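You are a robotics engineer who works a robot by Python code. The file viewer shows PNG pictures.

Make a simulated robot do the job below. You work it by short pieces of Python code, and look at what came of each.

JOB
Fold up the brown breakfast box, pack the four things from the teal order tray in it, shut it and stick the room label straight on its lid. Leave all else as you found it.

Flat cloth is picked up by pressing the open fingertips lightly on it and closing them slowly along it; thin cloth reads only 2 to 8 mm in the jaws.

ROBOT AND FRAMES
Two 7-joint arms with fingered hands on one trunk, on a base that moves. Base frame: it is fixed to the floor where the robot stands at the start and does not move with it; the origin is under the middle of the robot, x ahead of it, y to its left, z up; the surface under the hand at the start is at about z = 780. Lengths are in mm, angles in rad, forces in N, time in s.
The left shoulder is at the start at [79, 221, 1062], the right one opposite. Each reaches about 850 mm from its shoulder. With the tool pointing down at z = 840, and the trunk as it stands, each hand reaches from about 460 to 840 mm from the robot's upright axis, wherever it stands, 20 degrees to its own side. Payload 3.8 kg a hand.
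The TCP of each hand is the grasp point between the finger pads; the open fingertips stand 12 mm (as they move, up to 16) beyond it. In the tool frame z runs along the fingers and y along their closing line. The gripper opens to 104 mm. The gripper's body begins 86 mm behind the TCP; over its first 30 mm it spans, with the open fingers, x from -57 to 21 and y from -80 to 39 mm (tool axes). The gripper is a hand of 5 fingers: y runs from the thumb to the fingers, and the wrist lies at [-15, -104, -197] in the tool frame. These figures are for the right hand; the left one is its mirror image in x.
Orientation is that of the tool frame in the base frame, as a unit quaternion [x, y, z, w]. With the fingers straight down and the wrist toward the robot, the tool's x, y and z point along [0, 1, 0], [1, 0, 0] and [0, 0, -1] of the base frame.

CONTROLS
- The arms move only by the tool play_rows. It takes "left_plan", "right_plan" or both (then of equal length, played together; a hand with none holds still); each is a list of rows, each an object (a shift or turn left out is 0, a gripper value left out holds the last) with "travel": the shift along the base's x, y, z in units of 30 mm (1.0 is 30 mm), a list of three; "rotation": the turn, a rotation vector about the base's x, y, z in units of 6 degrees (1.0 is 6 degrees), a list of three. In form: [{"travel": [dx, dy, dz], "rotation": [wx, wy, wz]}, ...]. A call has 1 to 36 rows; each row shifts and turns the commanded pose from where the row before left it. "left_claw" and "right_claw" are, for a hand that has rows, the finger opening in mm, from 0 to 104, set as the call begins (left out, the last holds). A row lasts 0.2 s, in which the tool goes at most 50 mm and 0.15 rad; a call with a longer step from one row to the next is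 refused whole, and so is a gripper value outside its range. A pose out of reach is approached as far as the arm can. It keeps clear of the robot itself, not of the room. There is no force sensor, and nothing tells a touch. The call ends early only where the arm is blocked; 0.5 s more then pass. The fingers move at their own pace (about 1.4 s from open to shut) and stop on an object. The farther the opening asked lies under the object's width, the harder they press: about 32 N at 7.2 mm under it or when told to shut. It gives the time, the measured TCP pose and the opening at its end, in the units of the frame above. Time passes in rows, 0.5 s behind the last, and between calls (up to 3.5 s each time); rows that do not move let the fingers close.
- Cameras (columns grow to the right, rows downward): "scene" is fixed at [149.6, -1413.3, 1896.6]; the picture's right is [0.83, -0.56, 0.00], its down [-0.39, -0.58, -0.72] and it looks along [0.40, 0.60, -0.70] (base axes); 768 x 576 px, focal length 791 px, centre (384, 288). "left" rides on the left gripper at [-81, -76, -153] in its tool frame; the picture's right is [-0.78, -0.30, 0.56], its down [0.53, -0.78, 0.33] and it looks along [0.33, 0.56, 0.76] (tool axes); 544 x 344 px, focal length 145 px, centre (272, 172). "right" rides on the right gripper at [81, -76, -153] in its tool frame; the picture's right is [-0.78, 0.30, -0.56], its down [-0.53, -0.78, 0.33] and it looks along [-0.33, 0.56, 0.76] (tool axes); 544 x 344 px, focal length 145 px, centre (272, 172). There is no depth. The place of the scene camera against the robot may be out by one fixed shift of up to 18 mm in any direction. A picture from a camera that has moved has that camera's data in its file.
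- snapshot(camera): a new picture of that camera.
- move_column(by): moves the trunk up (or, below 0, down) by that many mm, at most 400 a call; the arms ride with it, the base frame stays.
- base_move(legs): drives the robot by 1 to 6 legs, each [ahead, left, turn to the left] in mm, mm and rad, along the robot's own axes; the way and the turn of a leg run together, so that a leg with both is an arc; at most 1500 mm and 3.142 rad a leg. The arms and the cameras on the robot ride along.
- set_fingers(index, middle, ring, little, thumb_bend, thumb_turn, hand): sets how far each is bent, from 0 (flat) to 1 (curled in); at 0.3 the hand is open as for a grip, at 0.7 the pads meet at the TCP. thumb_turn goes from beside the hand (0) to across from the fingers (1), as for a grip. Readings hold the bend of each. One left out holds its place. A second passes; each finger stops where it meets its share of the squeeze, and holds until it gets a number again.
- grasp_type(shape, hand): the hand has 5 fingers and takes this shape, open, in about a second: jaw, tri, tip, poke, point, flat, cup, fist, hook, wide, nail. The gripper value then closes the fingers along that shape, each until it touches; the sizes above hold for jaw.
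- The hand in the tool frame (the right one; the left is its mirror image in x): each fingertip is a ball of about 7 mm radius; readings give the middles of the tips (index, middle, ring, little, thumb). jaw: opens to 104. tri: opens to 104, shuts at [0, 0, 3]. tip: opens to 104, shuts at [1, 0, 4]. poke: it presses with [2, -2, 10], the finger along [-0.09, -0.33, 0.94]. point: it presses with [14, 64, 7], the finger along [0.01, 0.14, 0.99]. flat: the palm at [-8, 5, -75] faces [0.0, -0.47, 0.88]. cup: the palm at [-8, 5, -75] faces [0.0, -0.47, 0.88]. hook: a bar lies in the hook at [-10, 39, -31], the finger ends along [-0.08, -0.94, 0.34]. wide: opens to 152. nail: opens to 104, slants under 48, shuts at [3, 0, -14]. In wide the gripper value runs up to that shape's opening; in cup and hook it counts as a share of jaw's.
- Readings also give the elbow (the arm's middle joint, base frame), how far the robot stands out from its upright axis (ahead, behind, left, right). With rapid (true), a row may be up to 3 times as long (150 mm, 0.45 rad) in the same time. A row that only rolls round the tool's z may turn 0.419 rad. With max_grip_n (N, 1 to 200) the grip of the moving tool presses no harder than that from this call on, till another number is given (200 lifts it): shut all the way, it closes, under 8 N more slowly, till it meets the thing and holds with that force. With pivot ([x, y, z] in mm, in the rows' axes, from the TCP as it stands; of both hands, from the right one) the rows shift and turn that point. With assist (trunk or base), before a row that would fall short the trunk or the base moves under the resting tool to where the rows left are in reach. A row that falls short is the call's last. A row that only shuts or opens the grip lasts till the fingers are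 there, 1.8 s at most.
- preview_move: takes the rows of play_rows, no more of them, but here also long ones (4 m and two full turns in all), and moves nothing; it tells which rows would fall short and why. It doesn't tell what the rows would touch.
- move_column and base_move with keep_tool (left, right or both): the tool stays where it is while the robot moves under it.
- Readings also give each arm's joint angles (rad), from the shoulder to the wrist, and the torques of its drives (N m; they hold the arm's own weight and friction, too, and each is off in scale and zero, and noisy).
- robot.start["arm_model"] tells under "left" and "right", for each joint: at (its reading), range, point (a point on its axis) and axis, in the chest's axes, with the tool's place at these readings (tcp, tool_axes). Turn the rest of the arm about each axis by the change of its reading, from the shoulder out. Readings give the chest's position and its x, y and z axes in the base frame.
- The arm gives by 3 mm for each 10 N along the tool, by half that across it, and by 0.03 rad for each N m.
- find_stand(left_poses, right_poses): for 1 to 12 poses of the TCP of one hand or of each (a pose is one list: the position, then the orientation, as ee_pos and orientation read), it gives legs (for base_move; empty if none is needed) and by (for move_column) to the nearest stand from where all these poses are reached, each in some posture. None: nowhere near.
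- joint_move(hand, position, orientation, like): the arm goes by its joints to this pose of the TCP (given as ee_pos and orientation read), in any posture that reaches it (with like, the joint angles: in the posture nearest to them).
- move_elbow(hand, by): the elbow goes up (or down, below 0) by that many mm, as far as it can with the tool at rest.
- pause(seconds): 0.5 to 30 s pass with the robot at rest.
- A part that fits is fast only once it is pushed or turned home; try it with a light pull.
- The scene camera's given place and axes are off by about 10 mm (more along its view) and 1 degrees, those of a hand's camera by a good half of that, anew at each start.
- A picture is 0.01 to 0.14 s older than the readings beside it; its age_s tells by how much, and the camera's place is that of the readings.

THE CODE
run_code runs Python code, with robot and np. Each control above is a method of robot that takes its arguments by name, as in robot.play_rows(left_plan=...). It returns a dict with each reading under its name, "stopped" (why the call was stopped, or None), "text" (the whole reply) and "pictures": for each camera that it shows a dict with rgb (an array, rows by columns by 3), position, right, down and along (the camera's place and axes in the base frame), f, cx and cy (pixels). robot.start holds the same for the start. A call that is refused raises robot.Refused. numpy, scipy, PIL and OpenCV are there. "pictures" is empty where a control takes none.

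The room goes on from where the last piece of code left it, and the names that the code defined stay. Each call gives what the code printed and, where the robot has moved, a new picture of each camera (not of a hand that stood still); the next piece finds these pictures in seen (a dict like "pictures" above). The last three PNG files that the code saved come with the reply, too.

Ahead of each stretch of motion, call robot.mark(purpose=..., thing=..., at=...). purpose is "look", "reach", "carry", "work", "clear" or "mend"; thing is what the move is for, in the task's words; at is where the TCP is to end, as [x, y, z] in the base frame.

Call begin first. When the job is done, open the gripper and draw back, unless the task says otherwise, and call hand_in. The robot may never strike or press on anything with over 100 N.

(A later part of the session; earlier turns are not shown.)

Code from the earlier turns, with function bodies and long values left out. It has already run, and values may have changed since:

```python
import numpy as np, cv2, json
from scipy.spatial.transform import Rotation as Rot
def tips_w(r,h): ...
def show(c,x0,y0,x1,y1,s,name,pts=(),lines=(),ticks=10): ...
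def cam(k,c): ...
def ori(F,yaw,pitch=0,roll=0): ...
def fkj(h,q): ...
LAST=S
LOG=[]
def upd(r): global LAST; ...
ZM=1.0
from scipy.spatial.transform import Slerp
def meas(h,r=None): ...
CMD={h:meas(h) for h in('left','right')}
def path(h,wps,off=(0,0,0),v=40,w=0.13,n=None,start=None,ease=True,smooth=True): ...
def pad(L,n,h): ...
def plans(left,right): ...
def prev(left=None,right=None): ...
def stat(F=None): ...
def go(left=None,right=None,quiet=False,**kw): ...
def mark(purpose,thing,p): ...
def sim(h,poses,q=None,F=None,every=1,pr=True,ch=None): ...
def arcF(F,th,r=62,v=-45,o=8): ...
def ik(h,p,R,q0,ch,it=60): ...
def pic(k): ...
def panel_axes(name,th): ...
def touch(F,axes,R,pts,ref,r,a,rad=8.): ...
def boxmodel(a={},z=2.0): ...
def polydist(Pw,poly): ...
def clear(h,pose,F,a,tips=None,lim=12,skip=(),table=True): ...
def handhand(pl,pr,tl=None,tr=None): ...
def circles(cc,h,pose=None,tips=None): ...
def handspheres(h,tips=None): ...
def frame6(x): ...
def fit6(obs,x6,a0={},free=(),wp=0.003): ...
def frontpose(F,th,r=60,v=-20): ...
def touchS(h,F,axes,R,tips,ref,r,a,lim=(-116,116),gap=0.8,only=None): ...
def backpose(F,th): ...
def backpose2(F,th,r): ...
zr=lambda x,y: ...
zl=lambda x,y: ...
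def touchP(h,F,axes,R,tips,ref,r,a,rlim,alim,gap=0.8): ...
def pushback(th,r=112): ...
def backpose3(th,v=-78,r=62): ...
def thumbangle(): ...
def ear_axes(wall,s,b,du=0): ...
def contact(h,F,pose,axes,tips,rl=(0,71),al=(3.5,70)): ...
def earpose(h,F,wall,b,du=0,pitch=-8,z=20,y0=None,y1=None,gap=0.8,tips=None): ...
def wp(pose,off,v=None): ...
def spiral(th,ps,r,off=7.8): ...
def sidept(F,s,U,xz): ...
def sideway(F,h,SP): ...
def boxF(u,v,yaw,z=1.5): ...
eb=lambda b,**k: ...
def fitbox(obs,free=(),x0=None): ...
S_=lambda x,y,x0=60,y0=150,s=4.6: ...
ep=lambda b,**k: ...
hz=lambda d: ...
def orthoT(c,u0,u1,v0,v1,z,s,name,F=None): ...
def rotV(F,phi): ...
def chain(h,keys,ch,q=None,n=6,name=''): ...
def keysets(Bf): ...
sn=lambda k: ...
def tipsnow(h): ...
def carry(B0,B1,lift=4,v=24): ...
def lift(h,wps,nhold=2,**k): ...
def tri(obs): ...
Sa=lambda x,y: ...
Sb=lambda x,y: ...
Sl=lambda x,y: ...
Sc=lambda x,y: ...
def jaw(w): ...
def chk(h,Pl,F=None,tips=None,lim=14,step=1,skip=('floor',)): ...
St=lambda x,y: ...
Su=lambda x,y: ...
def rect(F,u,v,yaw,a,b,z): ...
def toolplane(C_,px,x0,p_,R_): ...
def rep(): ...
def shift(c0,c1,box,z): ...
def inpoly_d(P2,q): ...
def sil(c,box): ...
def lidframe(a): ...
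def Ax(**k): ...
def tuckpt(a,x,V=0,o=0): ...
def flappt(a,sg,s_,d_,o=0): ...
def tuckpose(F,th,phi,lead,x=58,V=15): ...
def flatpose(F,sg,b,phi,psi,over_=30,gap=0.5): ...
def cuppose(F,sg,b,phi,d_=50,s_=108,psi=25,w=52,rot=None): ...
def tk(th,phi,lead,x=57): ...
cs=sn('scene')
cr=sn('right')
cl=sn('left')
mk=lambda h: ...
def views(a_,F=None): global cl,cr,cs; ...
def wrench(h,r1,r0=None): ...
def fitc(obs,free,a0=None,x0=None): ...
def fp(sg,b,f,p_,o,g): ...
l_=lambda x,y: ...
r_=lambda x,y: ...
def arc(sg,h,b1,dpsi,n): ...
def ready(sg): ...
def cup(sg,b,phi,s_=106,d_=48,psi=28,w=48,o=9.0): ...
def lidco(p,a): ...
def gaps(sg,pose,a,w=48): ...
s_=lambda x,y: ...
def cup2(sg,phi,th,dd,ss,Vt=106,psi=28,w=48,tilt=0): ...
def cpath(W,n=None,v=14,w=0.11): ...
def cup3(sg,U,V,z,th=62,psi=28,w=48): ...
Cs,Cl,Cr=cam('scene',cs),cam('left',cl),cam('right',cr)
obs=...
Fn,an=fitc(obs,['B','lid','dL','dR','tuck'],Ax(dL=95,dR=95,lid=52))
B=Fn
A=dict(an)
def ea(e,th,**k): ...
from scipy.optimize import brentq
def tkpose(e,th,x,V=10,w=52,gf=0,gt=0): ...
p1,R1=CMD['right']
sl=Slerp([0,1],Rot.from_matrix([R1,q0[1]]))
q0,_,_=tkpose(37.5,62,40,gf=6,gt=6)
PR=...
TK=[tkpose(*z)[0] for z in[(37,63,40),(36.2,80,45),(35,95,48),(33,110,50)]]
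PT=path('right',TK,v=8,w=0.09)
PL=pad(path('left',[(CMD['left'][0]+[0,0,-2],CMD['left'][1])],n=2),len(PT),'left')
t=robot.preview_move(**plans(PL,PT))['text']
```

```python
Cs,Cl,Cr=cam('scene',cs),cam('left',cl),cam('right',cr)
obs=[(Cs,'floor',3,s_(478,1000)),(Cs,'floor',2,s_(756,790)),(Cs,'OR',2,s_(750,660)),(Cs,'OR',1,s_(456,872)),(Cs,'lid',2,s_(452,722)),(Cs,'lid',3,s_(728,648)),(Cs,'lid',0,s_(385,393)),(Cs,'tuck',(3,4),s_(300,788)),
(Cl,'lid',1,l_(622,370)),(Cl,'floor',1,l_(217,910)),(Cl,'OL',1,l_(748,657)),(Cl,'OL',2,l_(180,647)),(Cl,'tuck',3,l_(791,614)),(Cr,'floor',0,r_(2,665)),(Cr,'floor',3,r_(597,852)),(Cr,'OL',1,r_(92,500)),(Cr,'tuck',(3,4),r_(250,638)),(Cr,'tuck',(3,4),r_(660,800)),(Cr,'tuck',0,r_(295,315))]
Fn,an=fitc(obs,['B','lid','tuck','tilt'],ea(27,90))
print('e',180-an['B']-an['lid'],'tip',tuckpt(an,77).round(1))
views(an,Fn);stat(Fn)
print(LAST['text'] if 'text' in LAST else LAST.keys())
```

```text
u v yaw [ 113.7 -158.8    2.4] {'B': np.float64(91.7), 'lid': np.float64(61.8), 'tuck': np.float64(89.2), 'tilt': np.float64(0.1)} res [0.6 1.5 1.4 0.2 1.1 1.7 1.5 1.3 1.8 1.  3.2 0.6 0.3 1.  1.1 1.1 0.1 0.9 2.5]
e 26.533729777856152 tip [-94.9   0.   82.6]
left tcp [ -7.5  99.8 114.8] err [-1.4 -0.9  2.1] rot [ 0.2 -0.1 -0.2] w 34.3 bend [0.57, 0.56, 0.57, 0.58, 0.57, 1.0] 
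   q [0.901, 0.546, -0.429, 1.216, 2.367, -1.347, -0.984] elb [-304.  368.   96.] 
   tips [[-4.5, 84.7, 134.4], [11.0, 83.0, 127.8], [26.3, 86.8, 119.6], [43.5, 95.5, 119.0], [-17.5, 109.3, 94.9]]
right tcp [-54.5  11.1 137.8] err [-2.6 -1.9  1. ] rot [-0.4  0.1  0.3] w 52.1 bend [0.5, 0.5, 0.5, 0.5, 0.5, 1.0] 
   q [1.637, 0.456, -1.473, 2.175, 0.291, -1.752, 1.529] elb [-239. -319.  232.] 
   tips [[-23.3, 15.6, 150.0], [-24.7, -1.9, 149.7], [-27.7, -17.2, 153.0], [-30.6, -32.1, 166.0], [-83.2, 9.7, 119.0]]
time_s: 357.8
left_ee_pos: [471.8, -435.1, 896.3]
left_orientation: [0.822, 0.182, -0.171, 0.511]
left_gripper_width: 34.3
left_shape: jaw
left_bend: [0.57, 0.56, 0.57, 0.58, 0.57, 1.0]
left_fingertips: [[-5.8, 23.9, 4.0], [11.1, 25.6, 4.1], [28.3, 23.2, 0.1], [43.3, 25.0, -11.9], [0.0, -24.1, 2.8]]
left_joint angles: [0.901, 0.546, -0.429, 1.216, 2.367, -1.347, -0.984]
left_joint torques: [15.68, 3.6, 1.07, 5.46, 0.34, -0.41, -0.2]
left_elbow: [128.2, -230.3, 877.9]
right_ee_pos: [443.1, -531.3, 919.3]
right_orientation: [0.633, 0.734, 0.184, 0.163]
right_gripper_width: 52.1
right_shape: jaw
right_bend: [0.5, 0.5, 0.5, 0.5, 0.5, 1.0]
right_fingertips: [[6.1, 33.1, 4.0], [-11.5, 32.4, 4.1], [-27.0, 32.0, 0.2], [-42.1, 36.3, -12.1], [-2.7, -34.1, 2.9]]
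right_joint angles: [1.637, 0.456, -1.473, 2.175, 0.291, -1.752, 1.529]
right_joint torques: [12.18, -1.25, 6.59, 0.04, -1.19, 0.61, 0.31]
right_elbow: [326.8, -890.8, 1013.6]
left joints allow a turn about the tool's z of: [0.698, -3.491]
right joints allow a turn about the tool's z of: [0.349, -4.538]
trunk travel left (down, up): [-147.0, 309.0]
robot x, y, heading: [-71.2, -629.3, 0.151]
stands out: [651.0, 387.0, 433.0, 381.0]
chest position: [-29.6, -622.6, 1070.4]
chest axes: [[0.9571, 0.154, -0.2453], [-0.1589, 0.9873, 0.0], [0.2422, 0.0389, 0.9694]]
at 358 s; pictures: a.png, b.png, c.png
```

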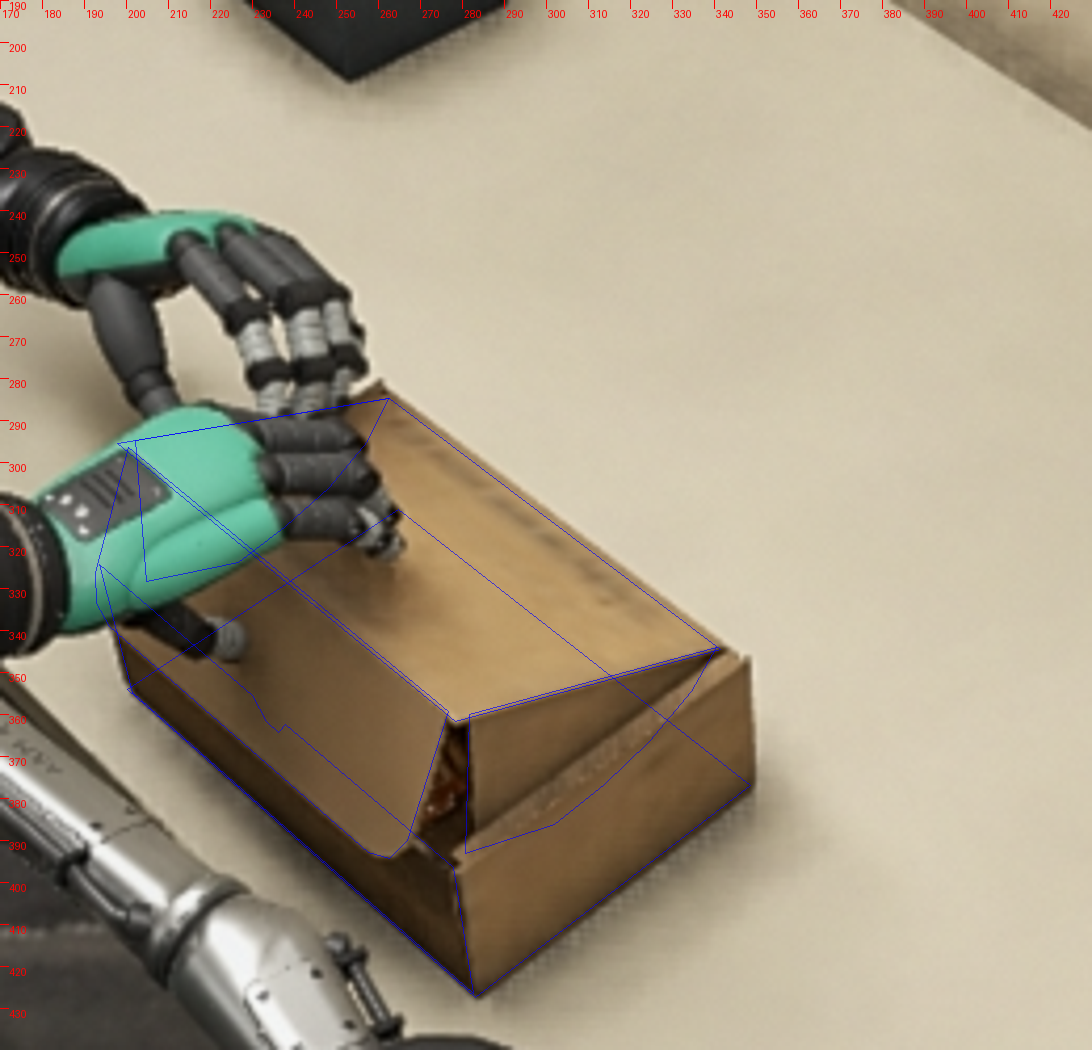

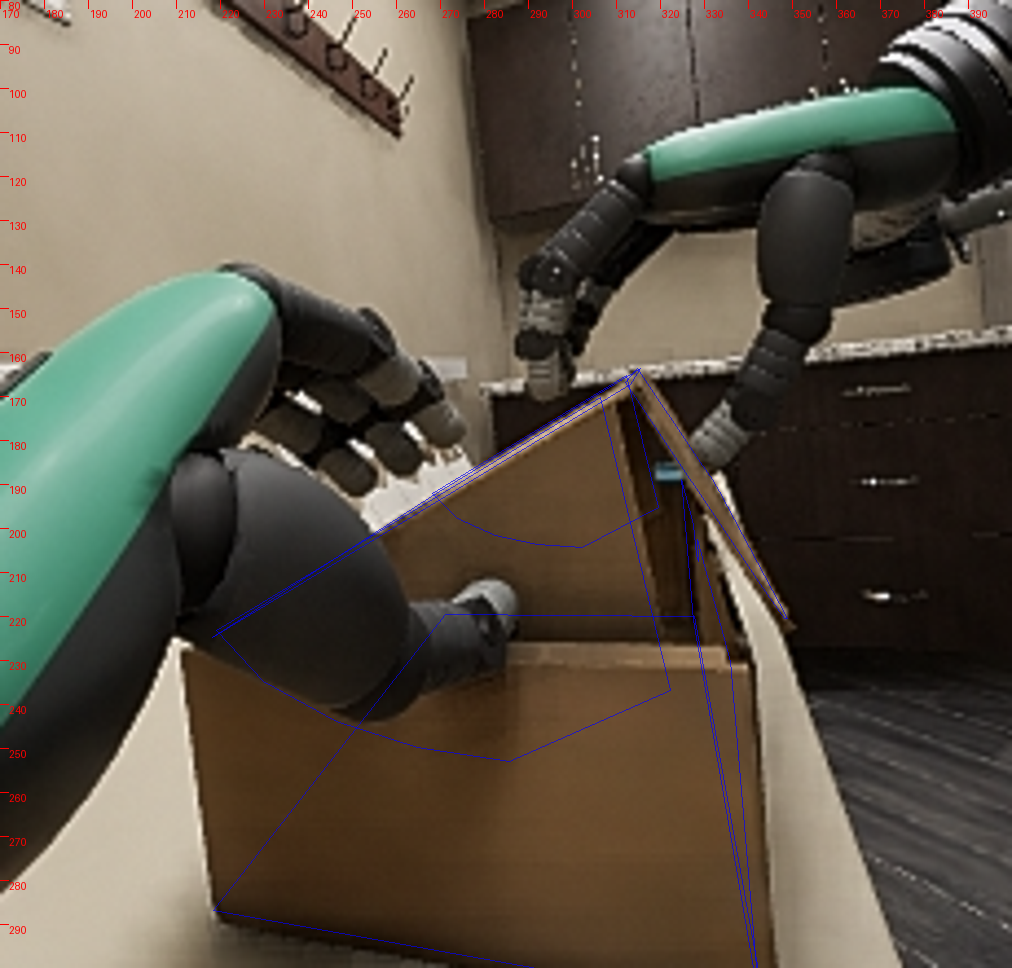

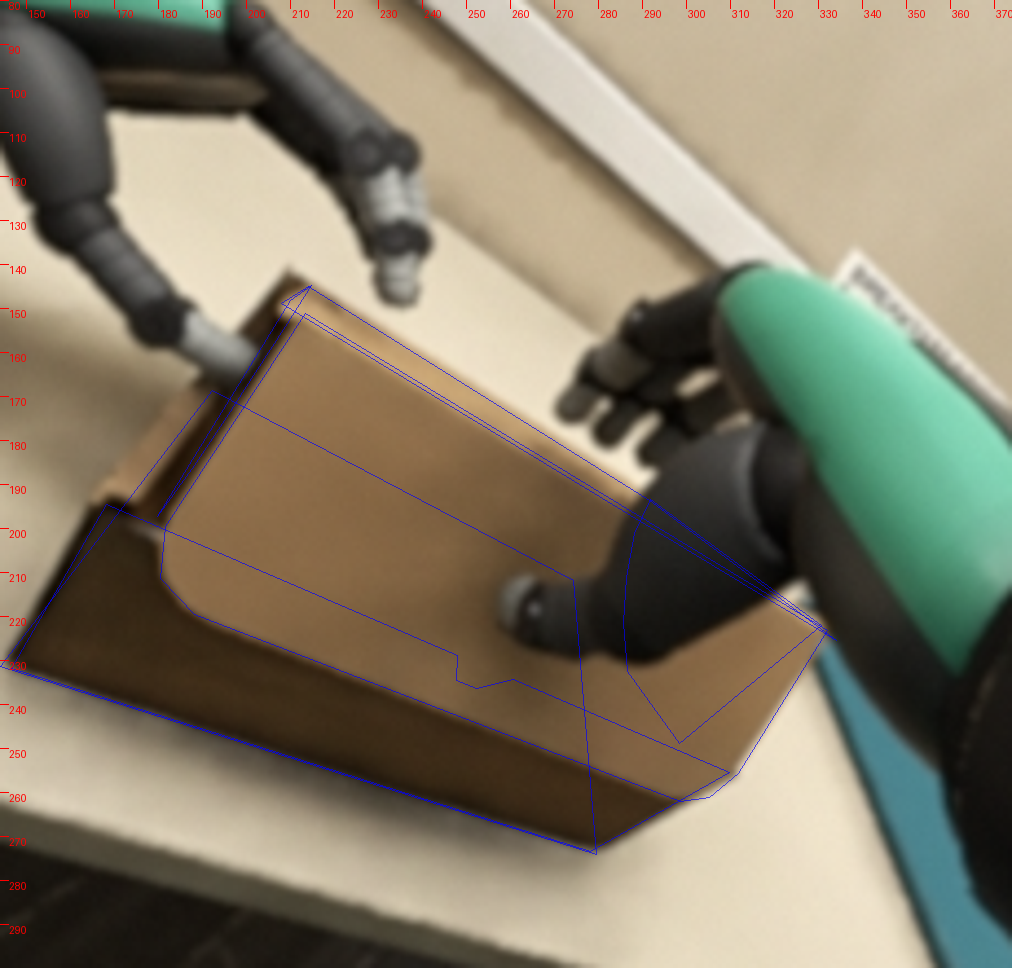

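```python
r=robot.snapshot(camera='left');print(r.keys());print(r['text'][:900])
print(len(LOG));
for x in LOG[-14:]:
    try: print(x['time_s'],x['left_gripper_width'],x['left_bend'],x['right_gripper_width'],x['left_joint torques'])
    except Exception as e: print(type(x),e)
```

```text
dict_keys(['stopped', 'text', 'taken', 'pictures'])
taken
144
325.0 96.0 [0.03, 0.02, 0.08, 0.16, 0.34, 0.19] 95.8 [15.89, 5.7, 3.76, 3.23, 0.66, 0.05, -0.3]
327.9 0.0 [0.0, 0.0, 0.0, 0.01, 0.71, 0.0] 0.0 [10.58, 2.25, 2.95, 5.93, -0.75, -1.7, -0.28]
329.2 0.0 [0.01, 0.0, 0.01, 0.01, 0.71, 0.0] 96.1 [9.91, 2.99, 2.99, 3.55, -0.58, -1.15, -0.26]
332.0 0.0 [0.0, 0.0, 0.0, 0.01, 0.71, 0.0] 0.3 [10.99, 3.69, 3.41, 3.43, -0.94, -0.49, -0.33]
333.7 0.0 [0.0, 0.0, 0.0, 0.01, 0.71, 0.0] 0.3 [11.17, 2.57, 2.86, 4.05, -1.03, -0.84, -0.26]
337.3 95.7 [0.01, 0.0, 0.0, 0.01, 0.71, 0.0] 0.3 [19.63, 3.63, 1.81, 5.79, 0.71, 0.14, -0.23]
338.2 97.7 [0.3, 0.28, 0.25, 0.22, 0.32, 0.9] 0.3 [19.7, 4.03, 1.76, 5.19, 0.8, -0.11, -0.28]
339.1 96.5 [0.31, 0.3, 0.3, 0.33, 0.34, 0.97] 97.4 [20.27, 3.7, 1.67, 5.26, 0.81, -0.03, -0.21]
343.8 50.5 [0.52, 0.52, 0.51, 0.51, 0.5, 1.0] 49.1 [19.58, 2.75, 2.1, 6.38, 0.73, 0.21, -0.19]
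347.5 47.6 [0.52, 0.52, 0.51, 0.51, 0.52, 1.0] 47.6 [18.01, 3.02, 1.68, 5.72, 0.78, 0.09, -0.15]
349.9 48.3 [0.52, 0.52, 0.51, 0.51, 0.5, 1.0] 47.6 [17.1, 3.72, 1.4, 5.98, 0.63, -0.06, -0.24]
351.6 48.1 [0.5, 0.51, 0.51, 0.51, 0.52, 1.0] 47.0 [13.36, 4.6, 1.12, 4.7, -0.16, -0.61, -0.29]
355.5 47.4 [0.52, 0.51, 0.51, 0.51, 0.51, 1.0] 52.7 [11.1, 5.19, -0.27, 2.88, -1.05, -1.1, -0.54]
357.8 34.3 [0.57, 0.56, 0.57, 0.58, 0.57, 1.0] 52.1 [15.68, 3.6, 1.07, 5.46, 0.34, -0.41, -0.2]
at 358 s; pictures: none, as the robot has not moved
```

```python
B29=Fn;B=Fn;A=dict(an);A['tilt']=0.
r=upd(robot.pause(seconds=0.5));stat(B);print(LAST['left_joint torques'],LAST['right_joint torques'],LAST['chest position'])
for x in LOG[-6:]: print(x['time_s'],x['chest position'],x['right_joint torques'])
views(A,B)
```

```text
left tcp [ -5.3  99.4 117.3] err [ 0.8 -1.3  4.6] rot [ 0.1 -0.3 -0. ] w 47.6 bend [0.51, 0.52, 0.52, 0.52, 0.53, 1.0] 
   q [0.906, 0.545, -0.428, 1.216, 2.368, -1.347, -0.983] elb [-307.  366.   90.] 
   tips [[0.3, 81.0, 142.6], [14.9, 80.8, 135.0], [31.6, 82.0, 128.5], [48.5, 91.4, 127.6], [-17.9, 112.0, 93.9]]
right tcp [-53.8  10.6 137.8] err [-1.9 -2.4  1. ] rot [-0.4  0.1  0.3] w 52.4 bend [0.5, 0.5, 0.5, 0.5, 0.51, 1.0] 
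   q [1.635, 0.457, -1.477, 2.175, 0.29, -1.751, 1.531] elb [-240. -319.  232.] 
   tips [[-22.5, 15.2, 150.0], [-24.0, -2.4, 149.7], [-27.0, -17.7, 153.0], [-29.9, -32.6, 166.0], [-82.0, 12.3, 118.9]]
[11.33, 4.34, -0.54, 4.3, -0.72, -1.11, -0.29] [12.93, -1.52, 7.13, 0.23, -1.27, 0.75, 0.32] [-28.7, -622.8, 1069.3]
347.5 [-28.8, -622.6, 1067.4] [13.87, 1.14, 4.36, 5.04, 0.73, 0.23, 0.07]
349.9 [-29.2, -621.7, 1069.8] [14.19, 2.33, 4.11, 5.25, 0.57, 0.34, 0.03]
351.6 [-29.2, -622.0, 1069.4] [12.41, 2.7, 3.57, 5.04, 0.27, -0.05, 0.02]
355.5 [-29.5, -622.1, 1069.4] [13.94, -0.96, 7.53, 0.69, -0.78, 0.42, 0.08]
357.8 [-29.6, -622.6, 1070.4] [12.18, -1.25, 6.59, 0.04, -1.19, 0.61, 0.31]
358.8 [-28.7, -622.8, 1069.3] [12.93, -1.52, 7.13, 0.23, -1.27, 0.75, 0.32]
at 359 s; pictures: scene, left, a.png, b.png, c.png
```

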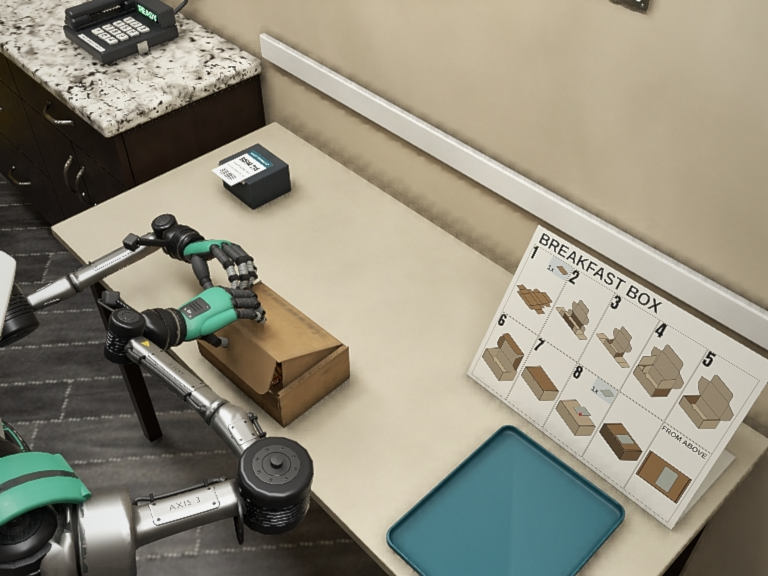

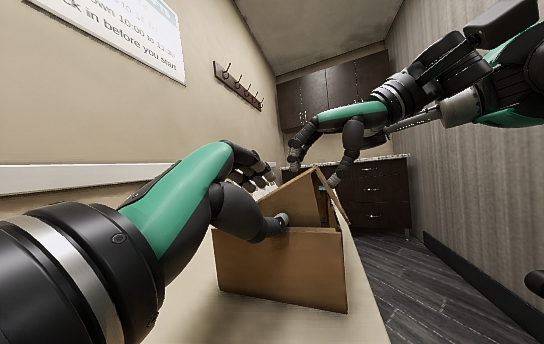

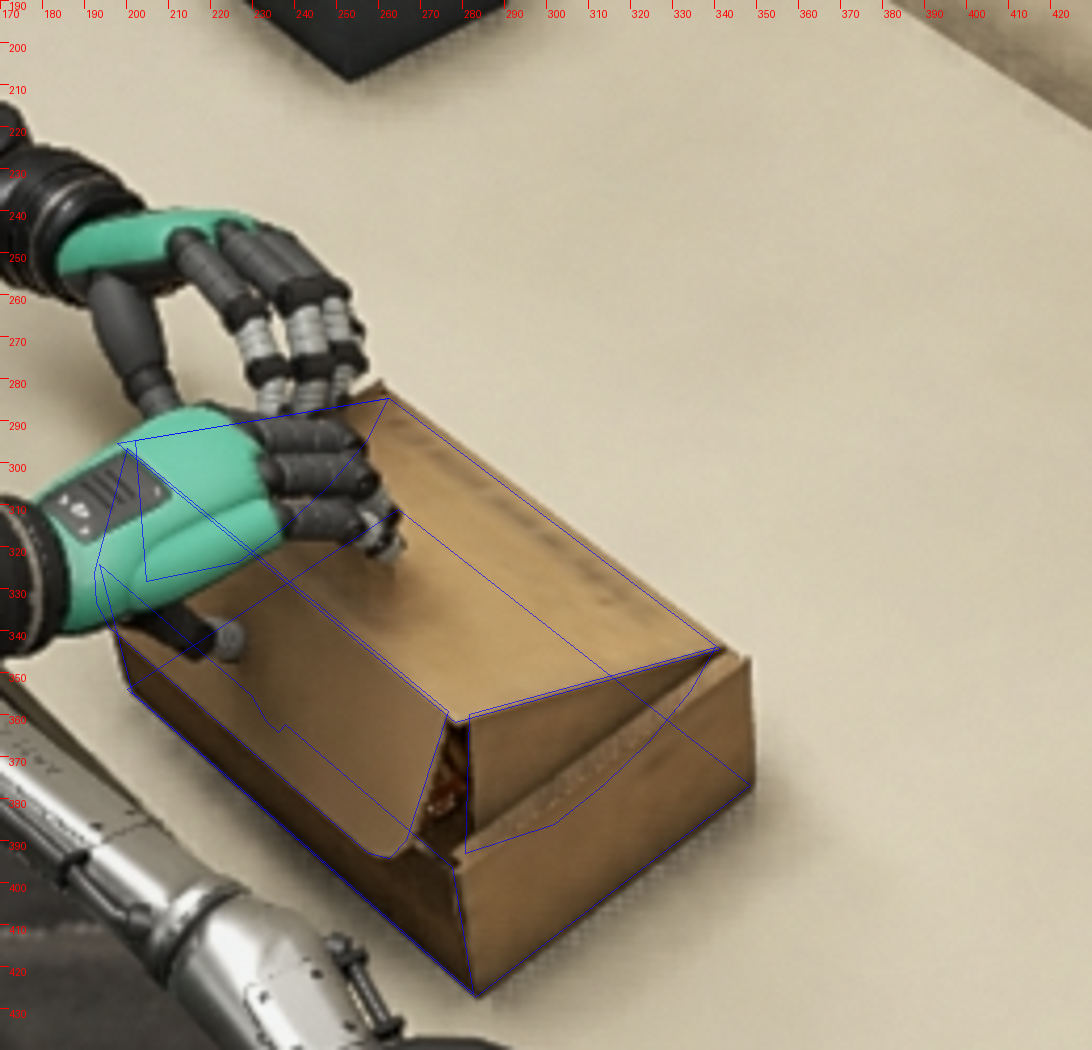

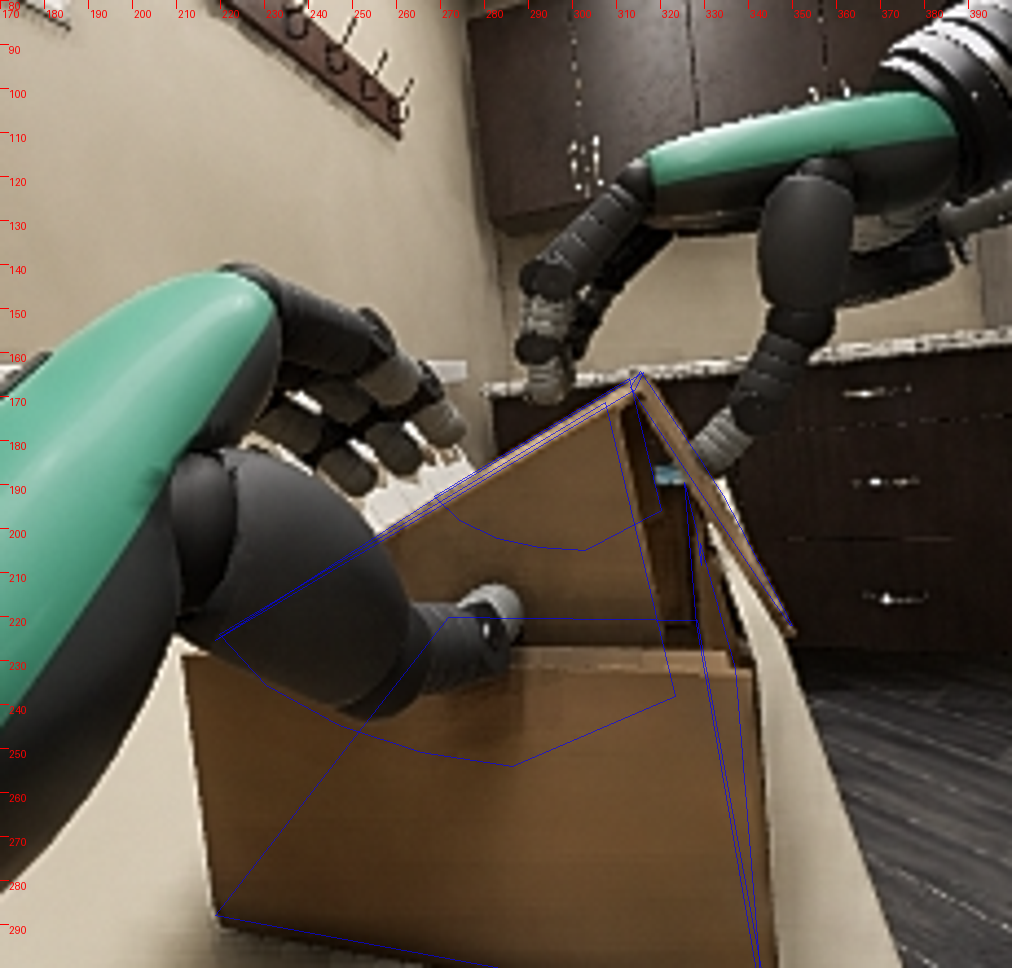

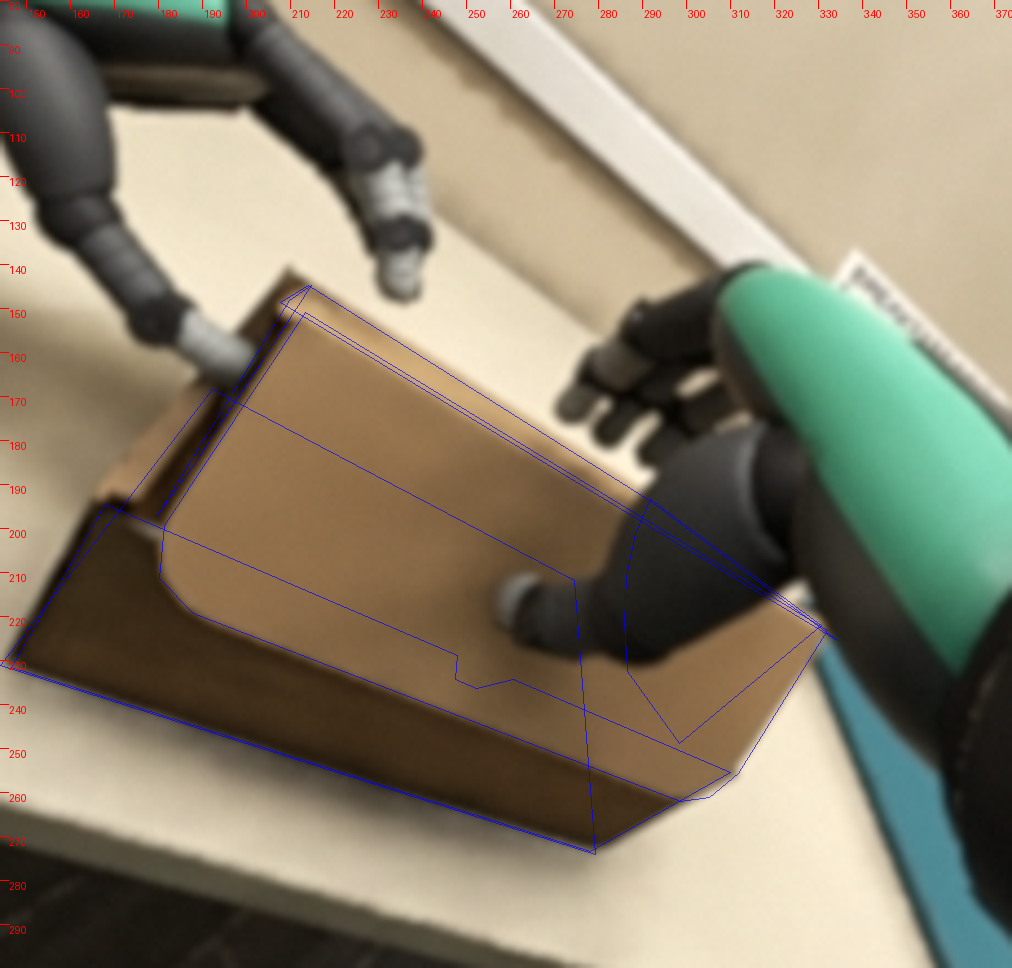

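```python
q1,ss,pit=tkpose(33,76,48,V=38,gf=4,gt=0);print(ss,pit,B.l(q1[0]).round(1),B.l(CMD['right'][0]).round(1))
q2,ss,pit=tkpose(33,112,47,V=38,gf=4,gt=0);print(ss,pit,B.l(q2[0]).round(1))
q3,ss,pit=tkpose(25,109,47,V=38,gf=-1,gt=0);print(ss,pit,B.l(q3[0]).round(1))
PR=path('right',[q1],v=10,w=0.1,off=jaw(52)[4]) if 0 else path('right',[(q1[0]+q1[1]@jaw(52)[4],q1[1])],v=10,w=0.1,off=jaw(52)[4])
P2=path('right',[q2,q3],v=10,start=PR[-1])
sim('right',PR+P2,every=3)
for q in PR+P2:
    try: print(B.l(q[0]+q[1]@jaw(52)[4]).round(1),B.l(q[0]+q[1]@jaw(52)[0]).round(1),handhand(meas('left'),q))
    except Exception as e: print(e);break
```

```text
134.90578817489703 26.985974690226275 [-63.4  38.  155.9] [-51.9  13.  136.8]
108.48046711136787 30.110341223660527 [-40.6  38.  139.8]
103.64736687223476 30.668600034603053 [-46.9  38.  120.5]
1 0.0 [ 1.64  0.44 -1.48  2.17  0.3  -1.75  1.54] mg 0.26 j 6 elb [-109. -485.  234.] wr [-126. -158.  265.]
4 0.0 [ 1.68  0.4  -1.45  2.16  0.36 -1.75  1.52] mg 0.25 j 6 elb [-104. -473.  244.] wr [-132. -148.  283.]
7 0.0 [ 1.69  0.4  -1.49  2.11  0.34 -1.7   1.53] mg 0.31 j 6 elb [-103. -473.  247.] wr [-120. -145.  273.]
10 0.0 [ 1.66  0.4  -1.56  2.11  0.25 -1.67  1.58] mg 0.33 j 6 elb [-105. -474.  237.] wr [-121. -145.  244.]
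11 0.0 [ 1.66  0.4  -1.57  2.12  0.23 -1.68  1.59] mg 0.33 j 6 elb [-106. -474.  235.] wr [-125. -146.  238.]
[-81.1  17.5 121.2] [-22.2  20.  151.3] idxT/idxT:51
[-84.1  23.4 126.2] [-25.   26.7 155.9] idxT/idxT:47
[-87.1  29.2 131.1] [-27.9  33.4 160.5] idxT/idxT:44
[-90.1  35.1 136.1] [-30.7  40.1 165. ] idxT/idxT:42
[-91.6  38.  138.6] [-32.2  43.5 167.3] idxT/idxT:41
[-84.8  38.  136.4] [-25.6  43.5 165.6] idxT/idxT:37
[-74.1  38.  130.7] [-15.5  43.5 161.1] idxT/idxT:30
[-68.4  38.  123.9] [-10.4  43.5 155.4] idxT/idxT:27
[-68.1  38.  116.2] [-10.4  43.5 148.3] idxT/idxT:25
[-70.9  38.  106.7] [-13.4  43.5 139. ] idxT/idxT:25
[-74.   38.  101.4] [-16.5  43.5 133.9] idxT/idx:27
at 359 s; pictures: none, as the robot has not moved
```

```python
t=robot.preview_move(**plans(None,PR))['text'];print(t[:30])
if 'every row is in reach' in t:
    robot.mark(purpose='mend',thing='tuck flap of the breakfast box lid (let the lid rise)',at=PR[-1][0].tolist())
    r=go(None,PR,quiet=True);stat(B);print(LAST['left_joint torques'])
    views(ea(33,74),B)
```

```text
every row is in reach
right fi
left tcp [ -6.5 100.2 119.6] err [-0.4 -0.5  6.9] rot [ 0.1 -0.3 -0. ] w 56.5 bend [0.51, 0.52, 0.52, 0.52, 0.42, 1.0] 
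   q [0.908, 0.546, -0.428, 1.223, 2.37, -1.344, -0.976] elb [-304.  370.   90.] 
   tips [[-0.9, 81.8, 144.9], [13.7, 81.6, 137.3], [30.4, 82.8, 130.8], [47.3, 92.2, 129.9], [-19.6, 115.0, 93.3]]
right tcp [-65.   36.3 155.5] err [-1.6 -1.7 -0.4] rot [-0.   0.  -0.1] w 52.4 bend [0.5, 0.5, 0.5, 0.5, 0.51, 1.0] 
   q [1.672, 0.393, -1.435, 2.157, 0.367, -1.761, 1.504] elb [-228. -302.  242.] 
   tips [[-33.7, 42.4, 166.9], [-34.3, 24.8, 166.5], [-36.4, 9.3, 169.8], [-38.2, -5.8, 182.8], [-93.7, 36.6, 137.3]]
[9.3, 5.07, -1.18, 2.7, -1.55, -1.31, -0.52]
at 361 s; pictures: scene, right, left, a.png, b.png, c.png
```

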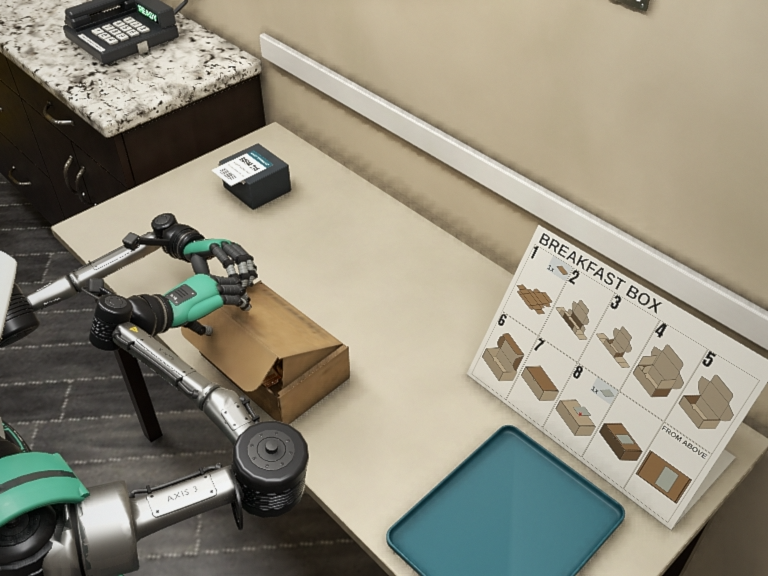

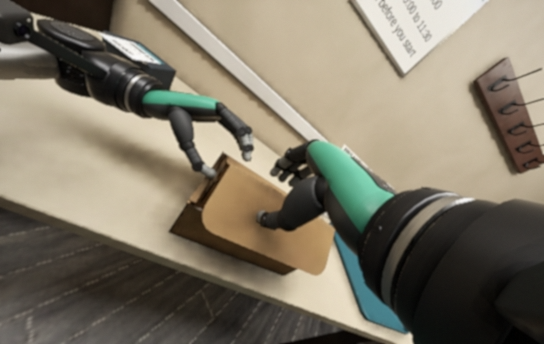

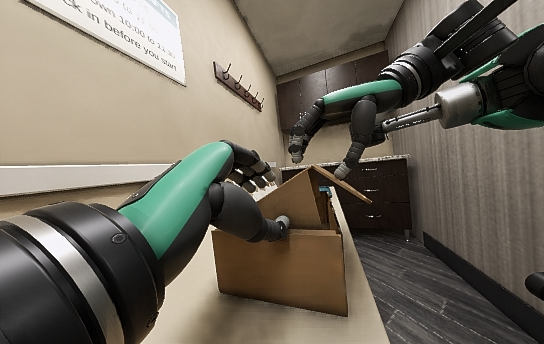

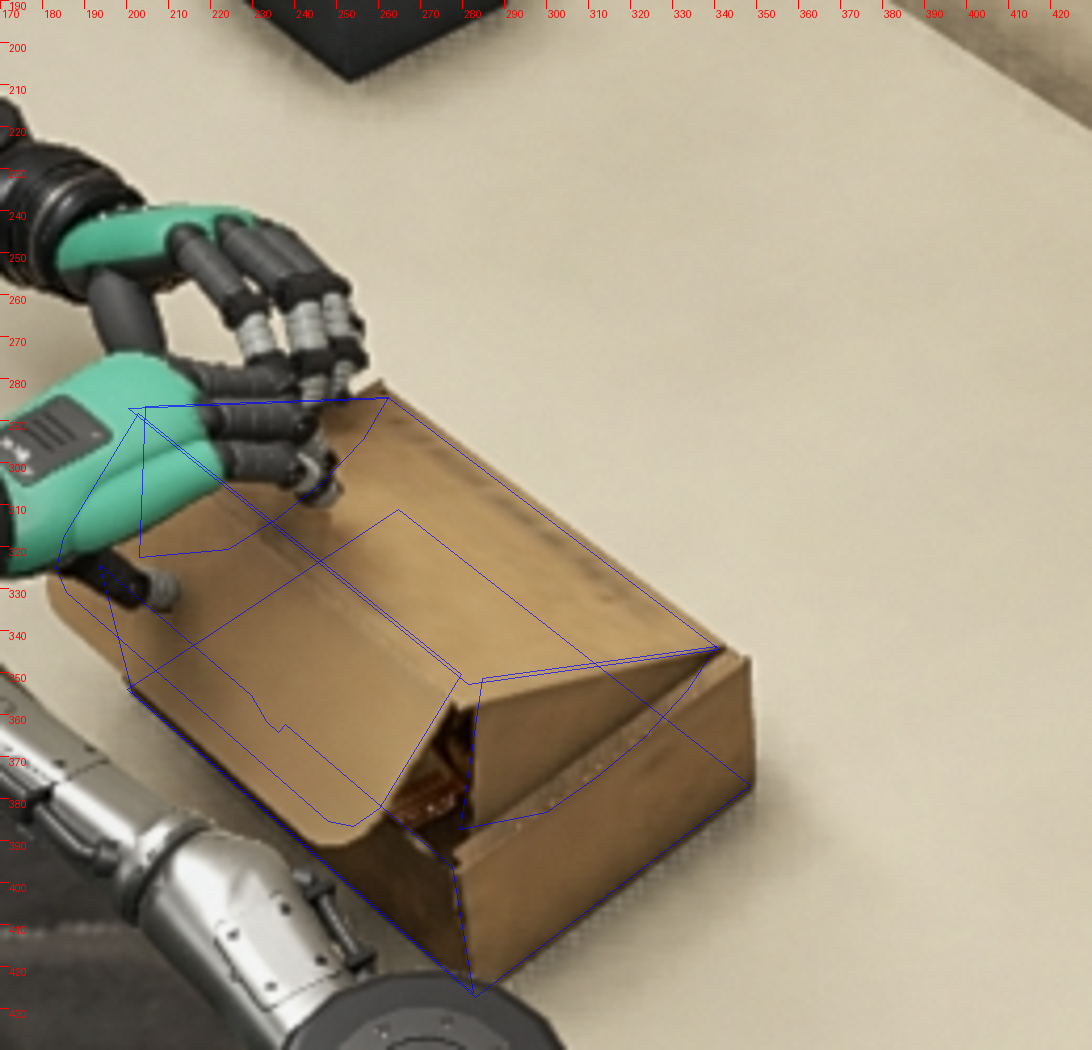

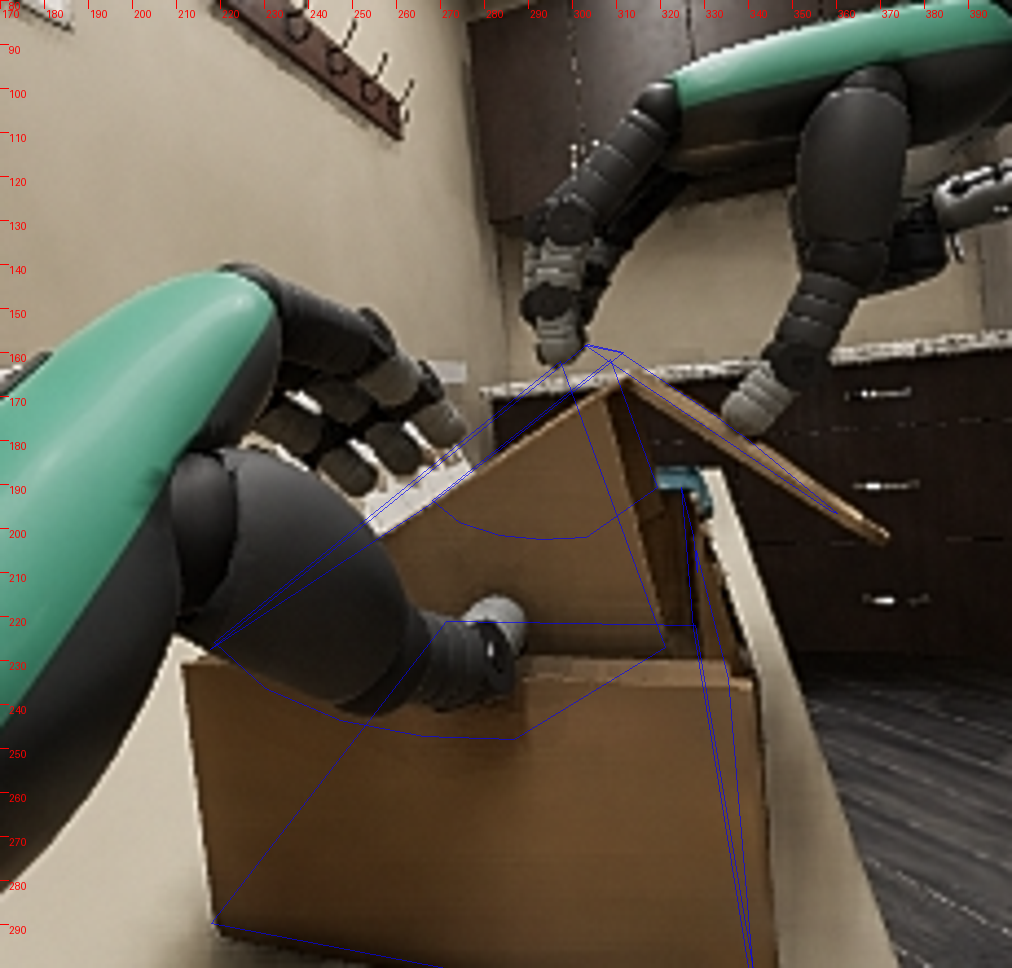

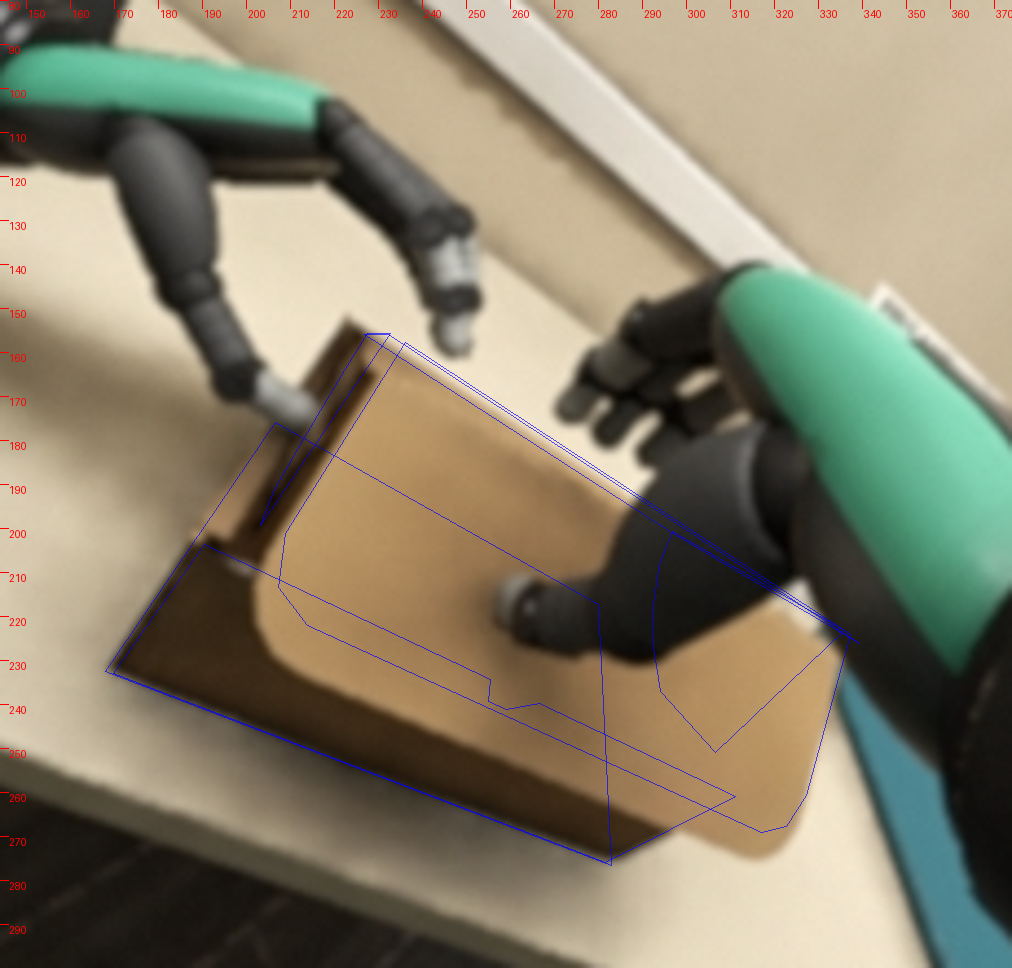

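```python
Cs,Cl,Cr=cam('scene',cs),cam('left',cl),cam('right',cr)
obs=[(Cs,'floor',2,s_(756,790)),(Cs,'OR',2,s_(750,660)),(Cs,'OR',1,s_(456,872)),(Cs,'floor',0,s_(128,685)),(Cs,'lid',2,s_(460,708)),(Cs,'lid',3,s_(728,648)),(Cs,'lid',0,s_(385,393)),(Cs,'tuck',(3,4),s_(200,737)),(Cs,'tuck',(3,4),s_(300,830)),
(Cl,'lid',1,l_(618,372)),(Cl,'floor',1,l_(220,933)),(Cl,'OL',1,l_(752,683)),(Cl,'OL',2,l_(182,664)),(Cl,'tuck',3,l_(887,538)),(Cr,'floor',0,r_(110,672)),(Cr,'floor',3,r_(611,858)),(Cr,'OL',1,r_(195,542)),(Cr,'tuck',(3,4),r_(330,690)),(Cr,'tuck',(3,4),r_(700,843)),(Cr,'tuck',0,r_(378,372))]
Fn,an=fitc(obs,['B','lid','tuck'],ea(29,68))
print('e',180-an['B']-an['lid'],'tip',tuckpt(an,77).round(1))
def thumbco(a,F):
    t=F.l(tips_w(LAST,'right'))[4];c=tuckpt(a,0);d=tuckpt(a,1)-c;o=tuckpt(a,0,0,1)-c;return round((t-c)@d,1),round((t-c)@o,1)
print(thumbco(an,Fn),thumbco(an,B))
print(boxmodel(an,z=ZM)['F'].round(1),lidframe(an)[0])
show(Cl,290,150,380,250,11,'d.png')
```

```text
u v yaw [ 113.5 -158.7    2.8] {'B': np.float64(92.1), 'lid': np.float64(58.9), 'tuck': np.float64(68.0)} res [1.7 1.6 0.4 1.9 0.4 2.  1.2 1.4 0.3 0.6 1.8 3.2 1.  1.8 1.5 1.5 0.9 0.  0.1 2. ]
e 28.96327006707174 tip [-117.1    0.   108.1]
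(np.float64(40.0), np.float64(7.7)) (np.float64(40.4), np.float64(7.9))
[[ -77.   115.5    1. ]
 [ -77.6  115.5   84. ]
 [ -77.6   11.    84. ]
 [ -77.5    4.    73. ]
 [ -77.5   -4.    73. ]
 [ -77.6  -11.    84. ]
 [ -77.6 -115.5   84. ]
 [ -77.  -115.5    1. ]
 [ -77.   115.5    1. ]] [73.92   0.    83.943]
at 361 s; pictures: d.png
```

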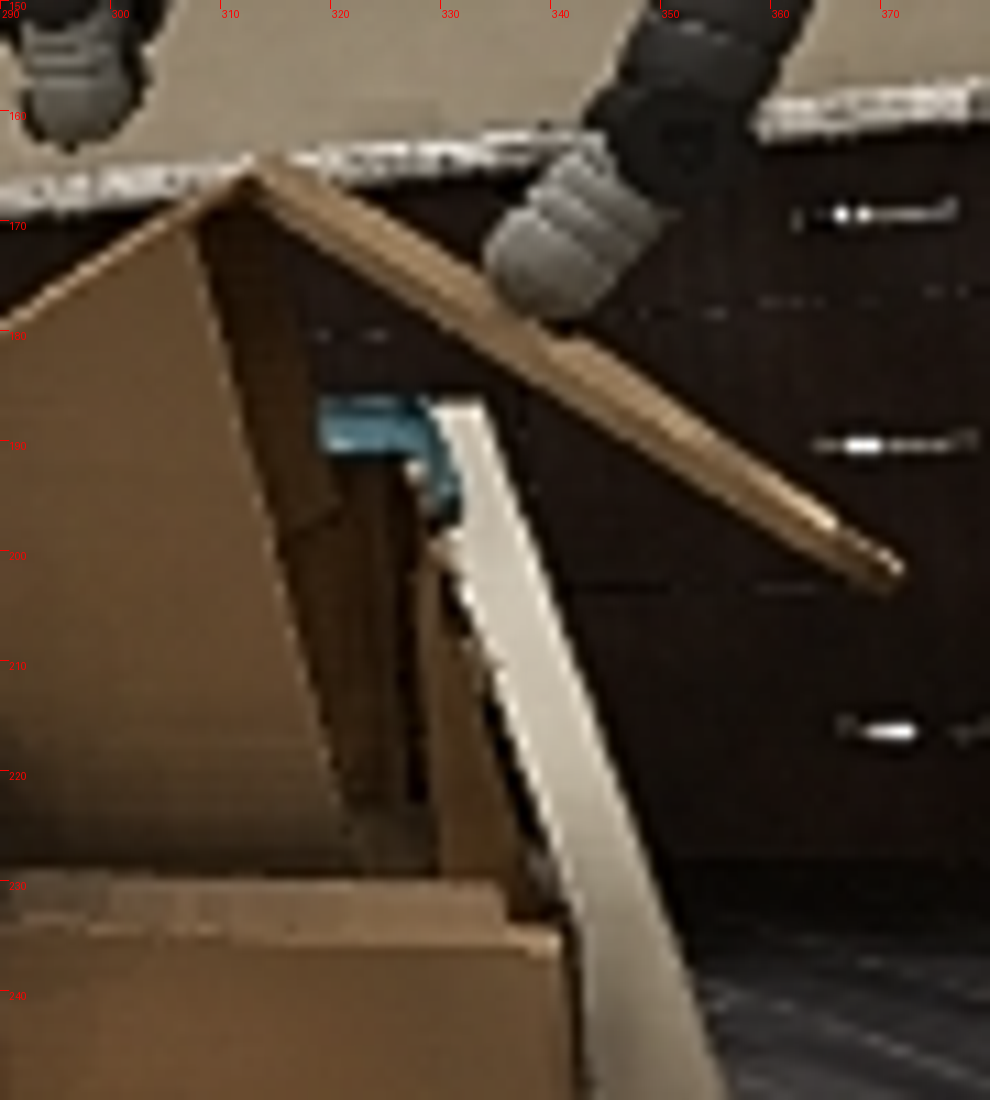

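```python
B30=Fn;B=Fn;A=dict(an)
TH=jaw(52)[4]
def tkw(e,th,x,gf=4,V=38):
    q,ss,pit=tkpose(e,th,x,V=V,gf=gf);print(e,th,'s',round(ss),'pitch',round(pit,1),'thumb',B.l(q[0]+q[1]@TH).round(1),'tip',tuckpt(ea(e,th),77).round(1));return (q[0]+q[1]@TH,q[1])
W=[tkw(31,81,40,gf=7),tkw(33,96,40,gf=5),tkw(34,111.5,40)]
PR=path('right',W,off=TH,v=4.5,w=0.08);print(len(PR),B.l(CMD['right'][0]+CMD['right'][1]@TH).round(1),handhand(meas('left'),PR[-1]))
t=robot.preview_move(**plans(None,PR))['text'];print(t[:30])
if 'every row is in reach' in t:
    robot.mark(purpose='work',thing='tuck flap of the breakfast box lid (bend it in)',at=PR[-1][0].tolist())
    r=go(None,PR,quiet=True);stat(B);print(LAST['left_joint torques'])
    views(ea(33,107),B)
```

```text
31 81 s 125 pitch 23.7 thumb [-86.3  38.  135.5] tip [-104.1    0.   102.2]
33 96 s 115 pitch 22.1 thumb [-76.9  38.  133.5] tip [-86.8   0.   97. ]
34 111.5 s 102 pitch 18.9 thumb [-66.7  38.  130.4] tip [-67.1   0.   92.6]
7 [-91.2  38.6 138.6] idxT/idxT:24
every row is in reach
right fi
left tcp [ -7.4 102.  117.2] err [-2.1  1.3  4.5] rot [ 0.1 -0.1 -0.2] w 54.7 bend [0.51, 0.52, 0.52, 0.52, 0.42, 1.0] 
   q [0.904, 0.548, -0.428, 1.223, 2.368, -1.344, -0.976] elb [-302.  373.   90.] 
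   tips [[-1.9, 83.5, 142.5], [12.7, 83.1, 134.8], [29.4, 84.2, 128.3], [46.3, 93.5, 127.3], [-19.0, 117.5, 93.6]]
right tcp [-38.9  37.  144. ] err [-2.6 -1.   0.4] rot [-0.1  0.3 -0.1] w 52.1 bend [0.5, 0.5, 0.5, 0.5, 0.5, 1.0] 
   q [1.651, 0.384, -1.365, 2.016, 0.511, -1.674, 1.403] elb [-233. -299.  239.] 
   tips [[-6.2, 43.1, 150.8], [-6.9, 25.5, 150.5], [-8.5, 10.0, 154.1], [-8.4, -5.1, 167.1], [-69.9, 37.3, 130.2]]
[12.36, 4.33, 0.07, 3.83, -0.69, -0.4, -0.44]
at 365 s; pictures: scene, right, a.png, b.png, c.png
```

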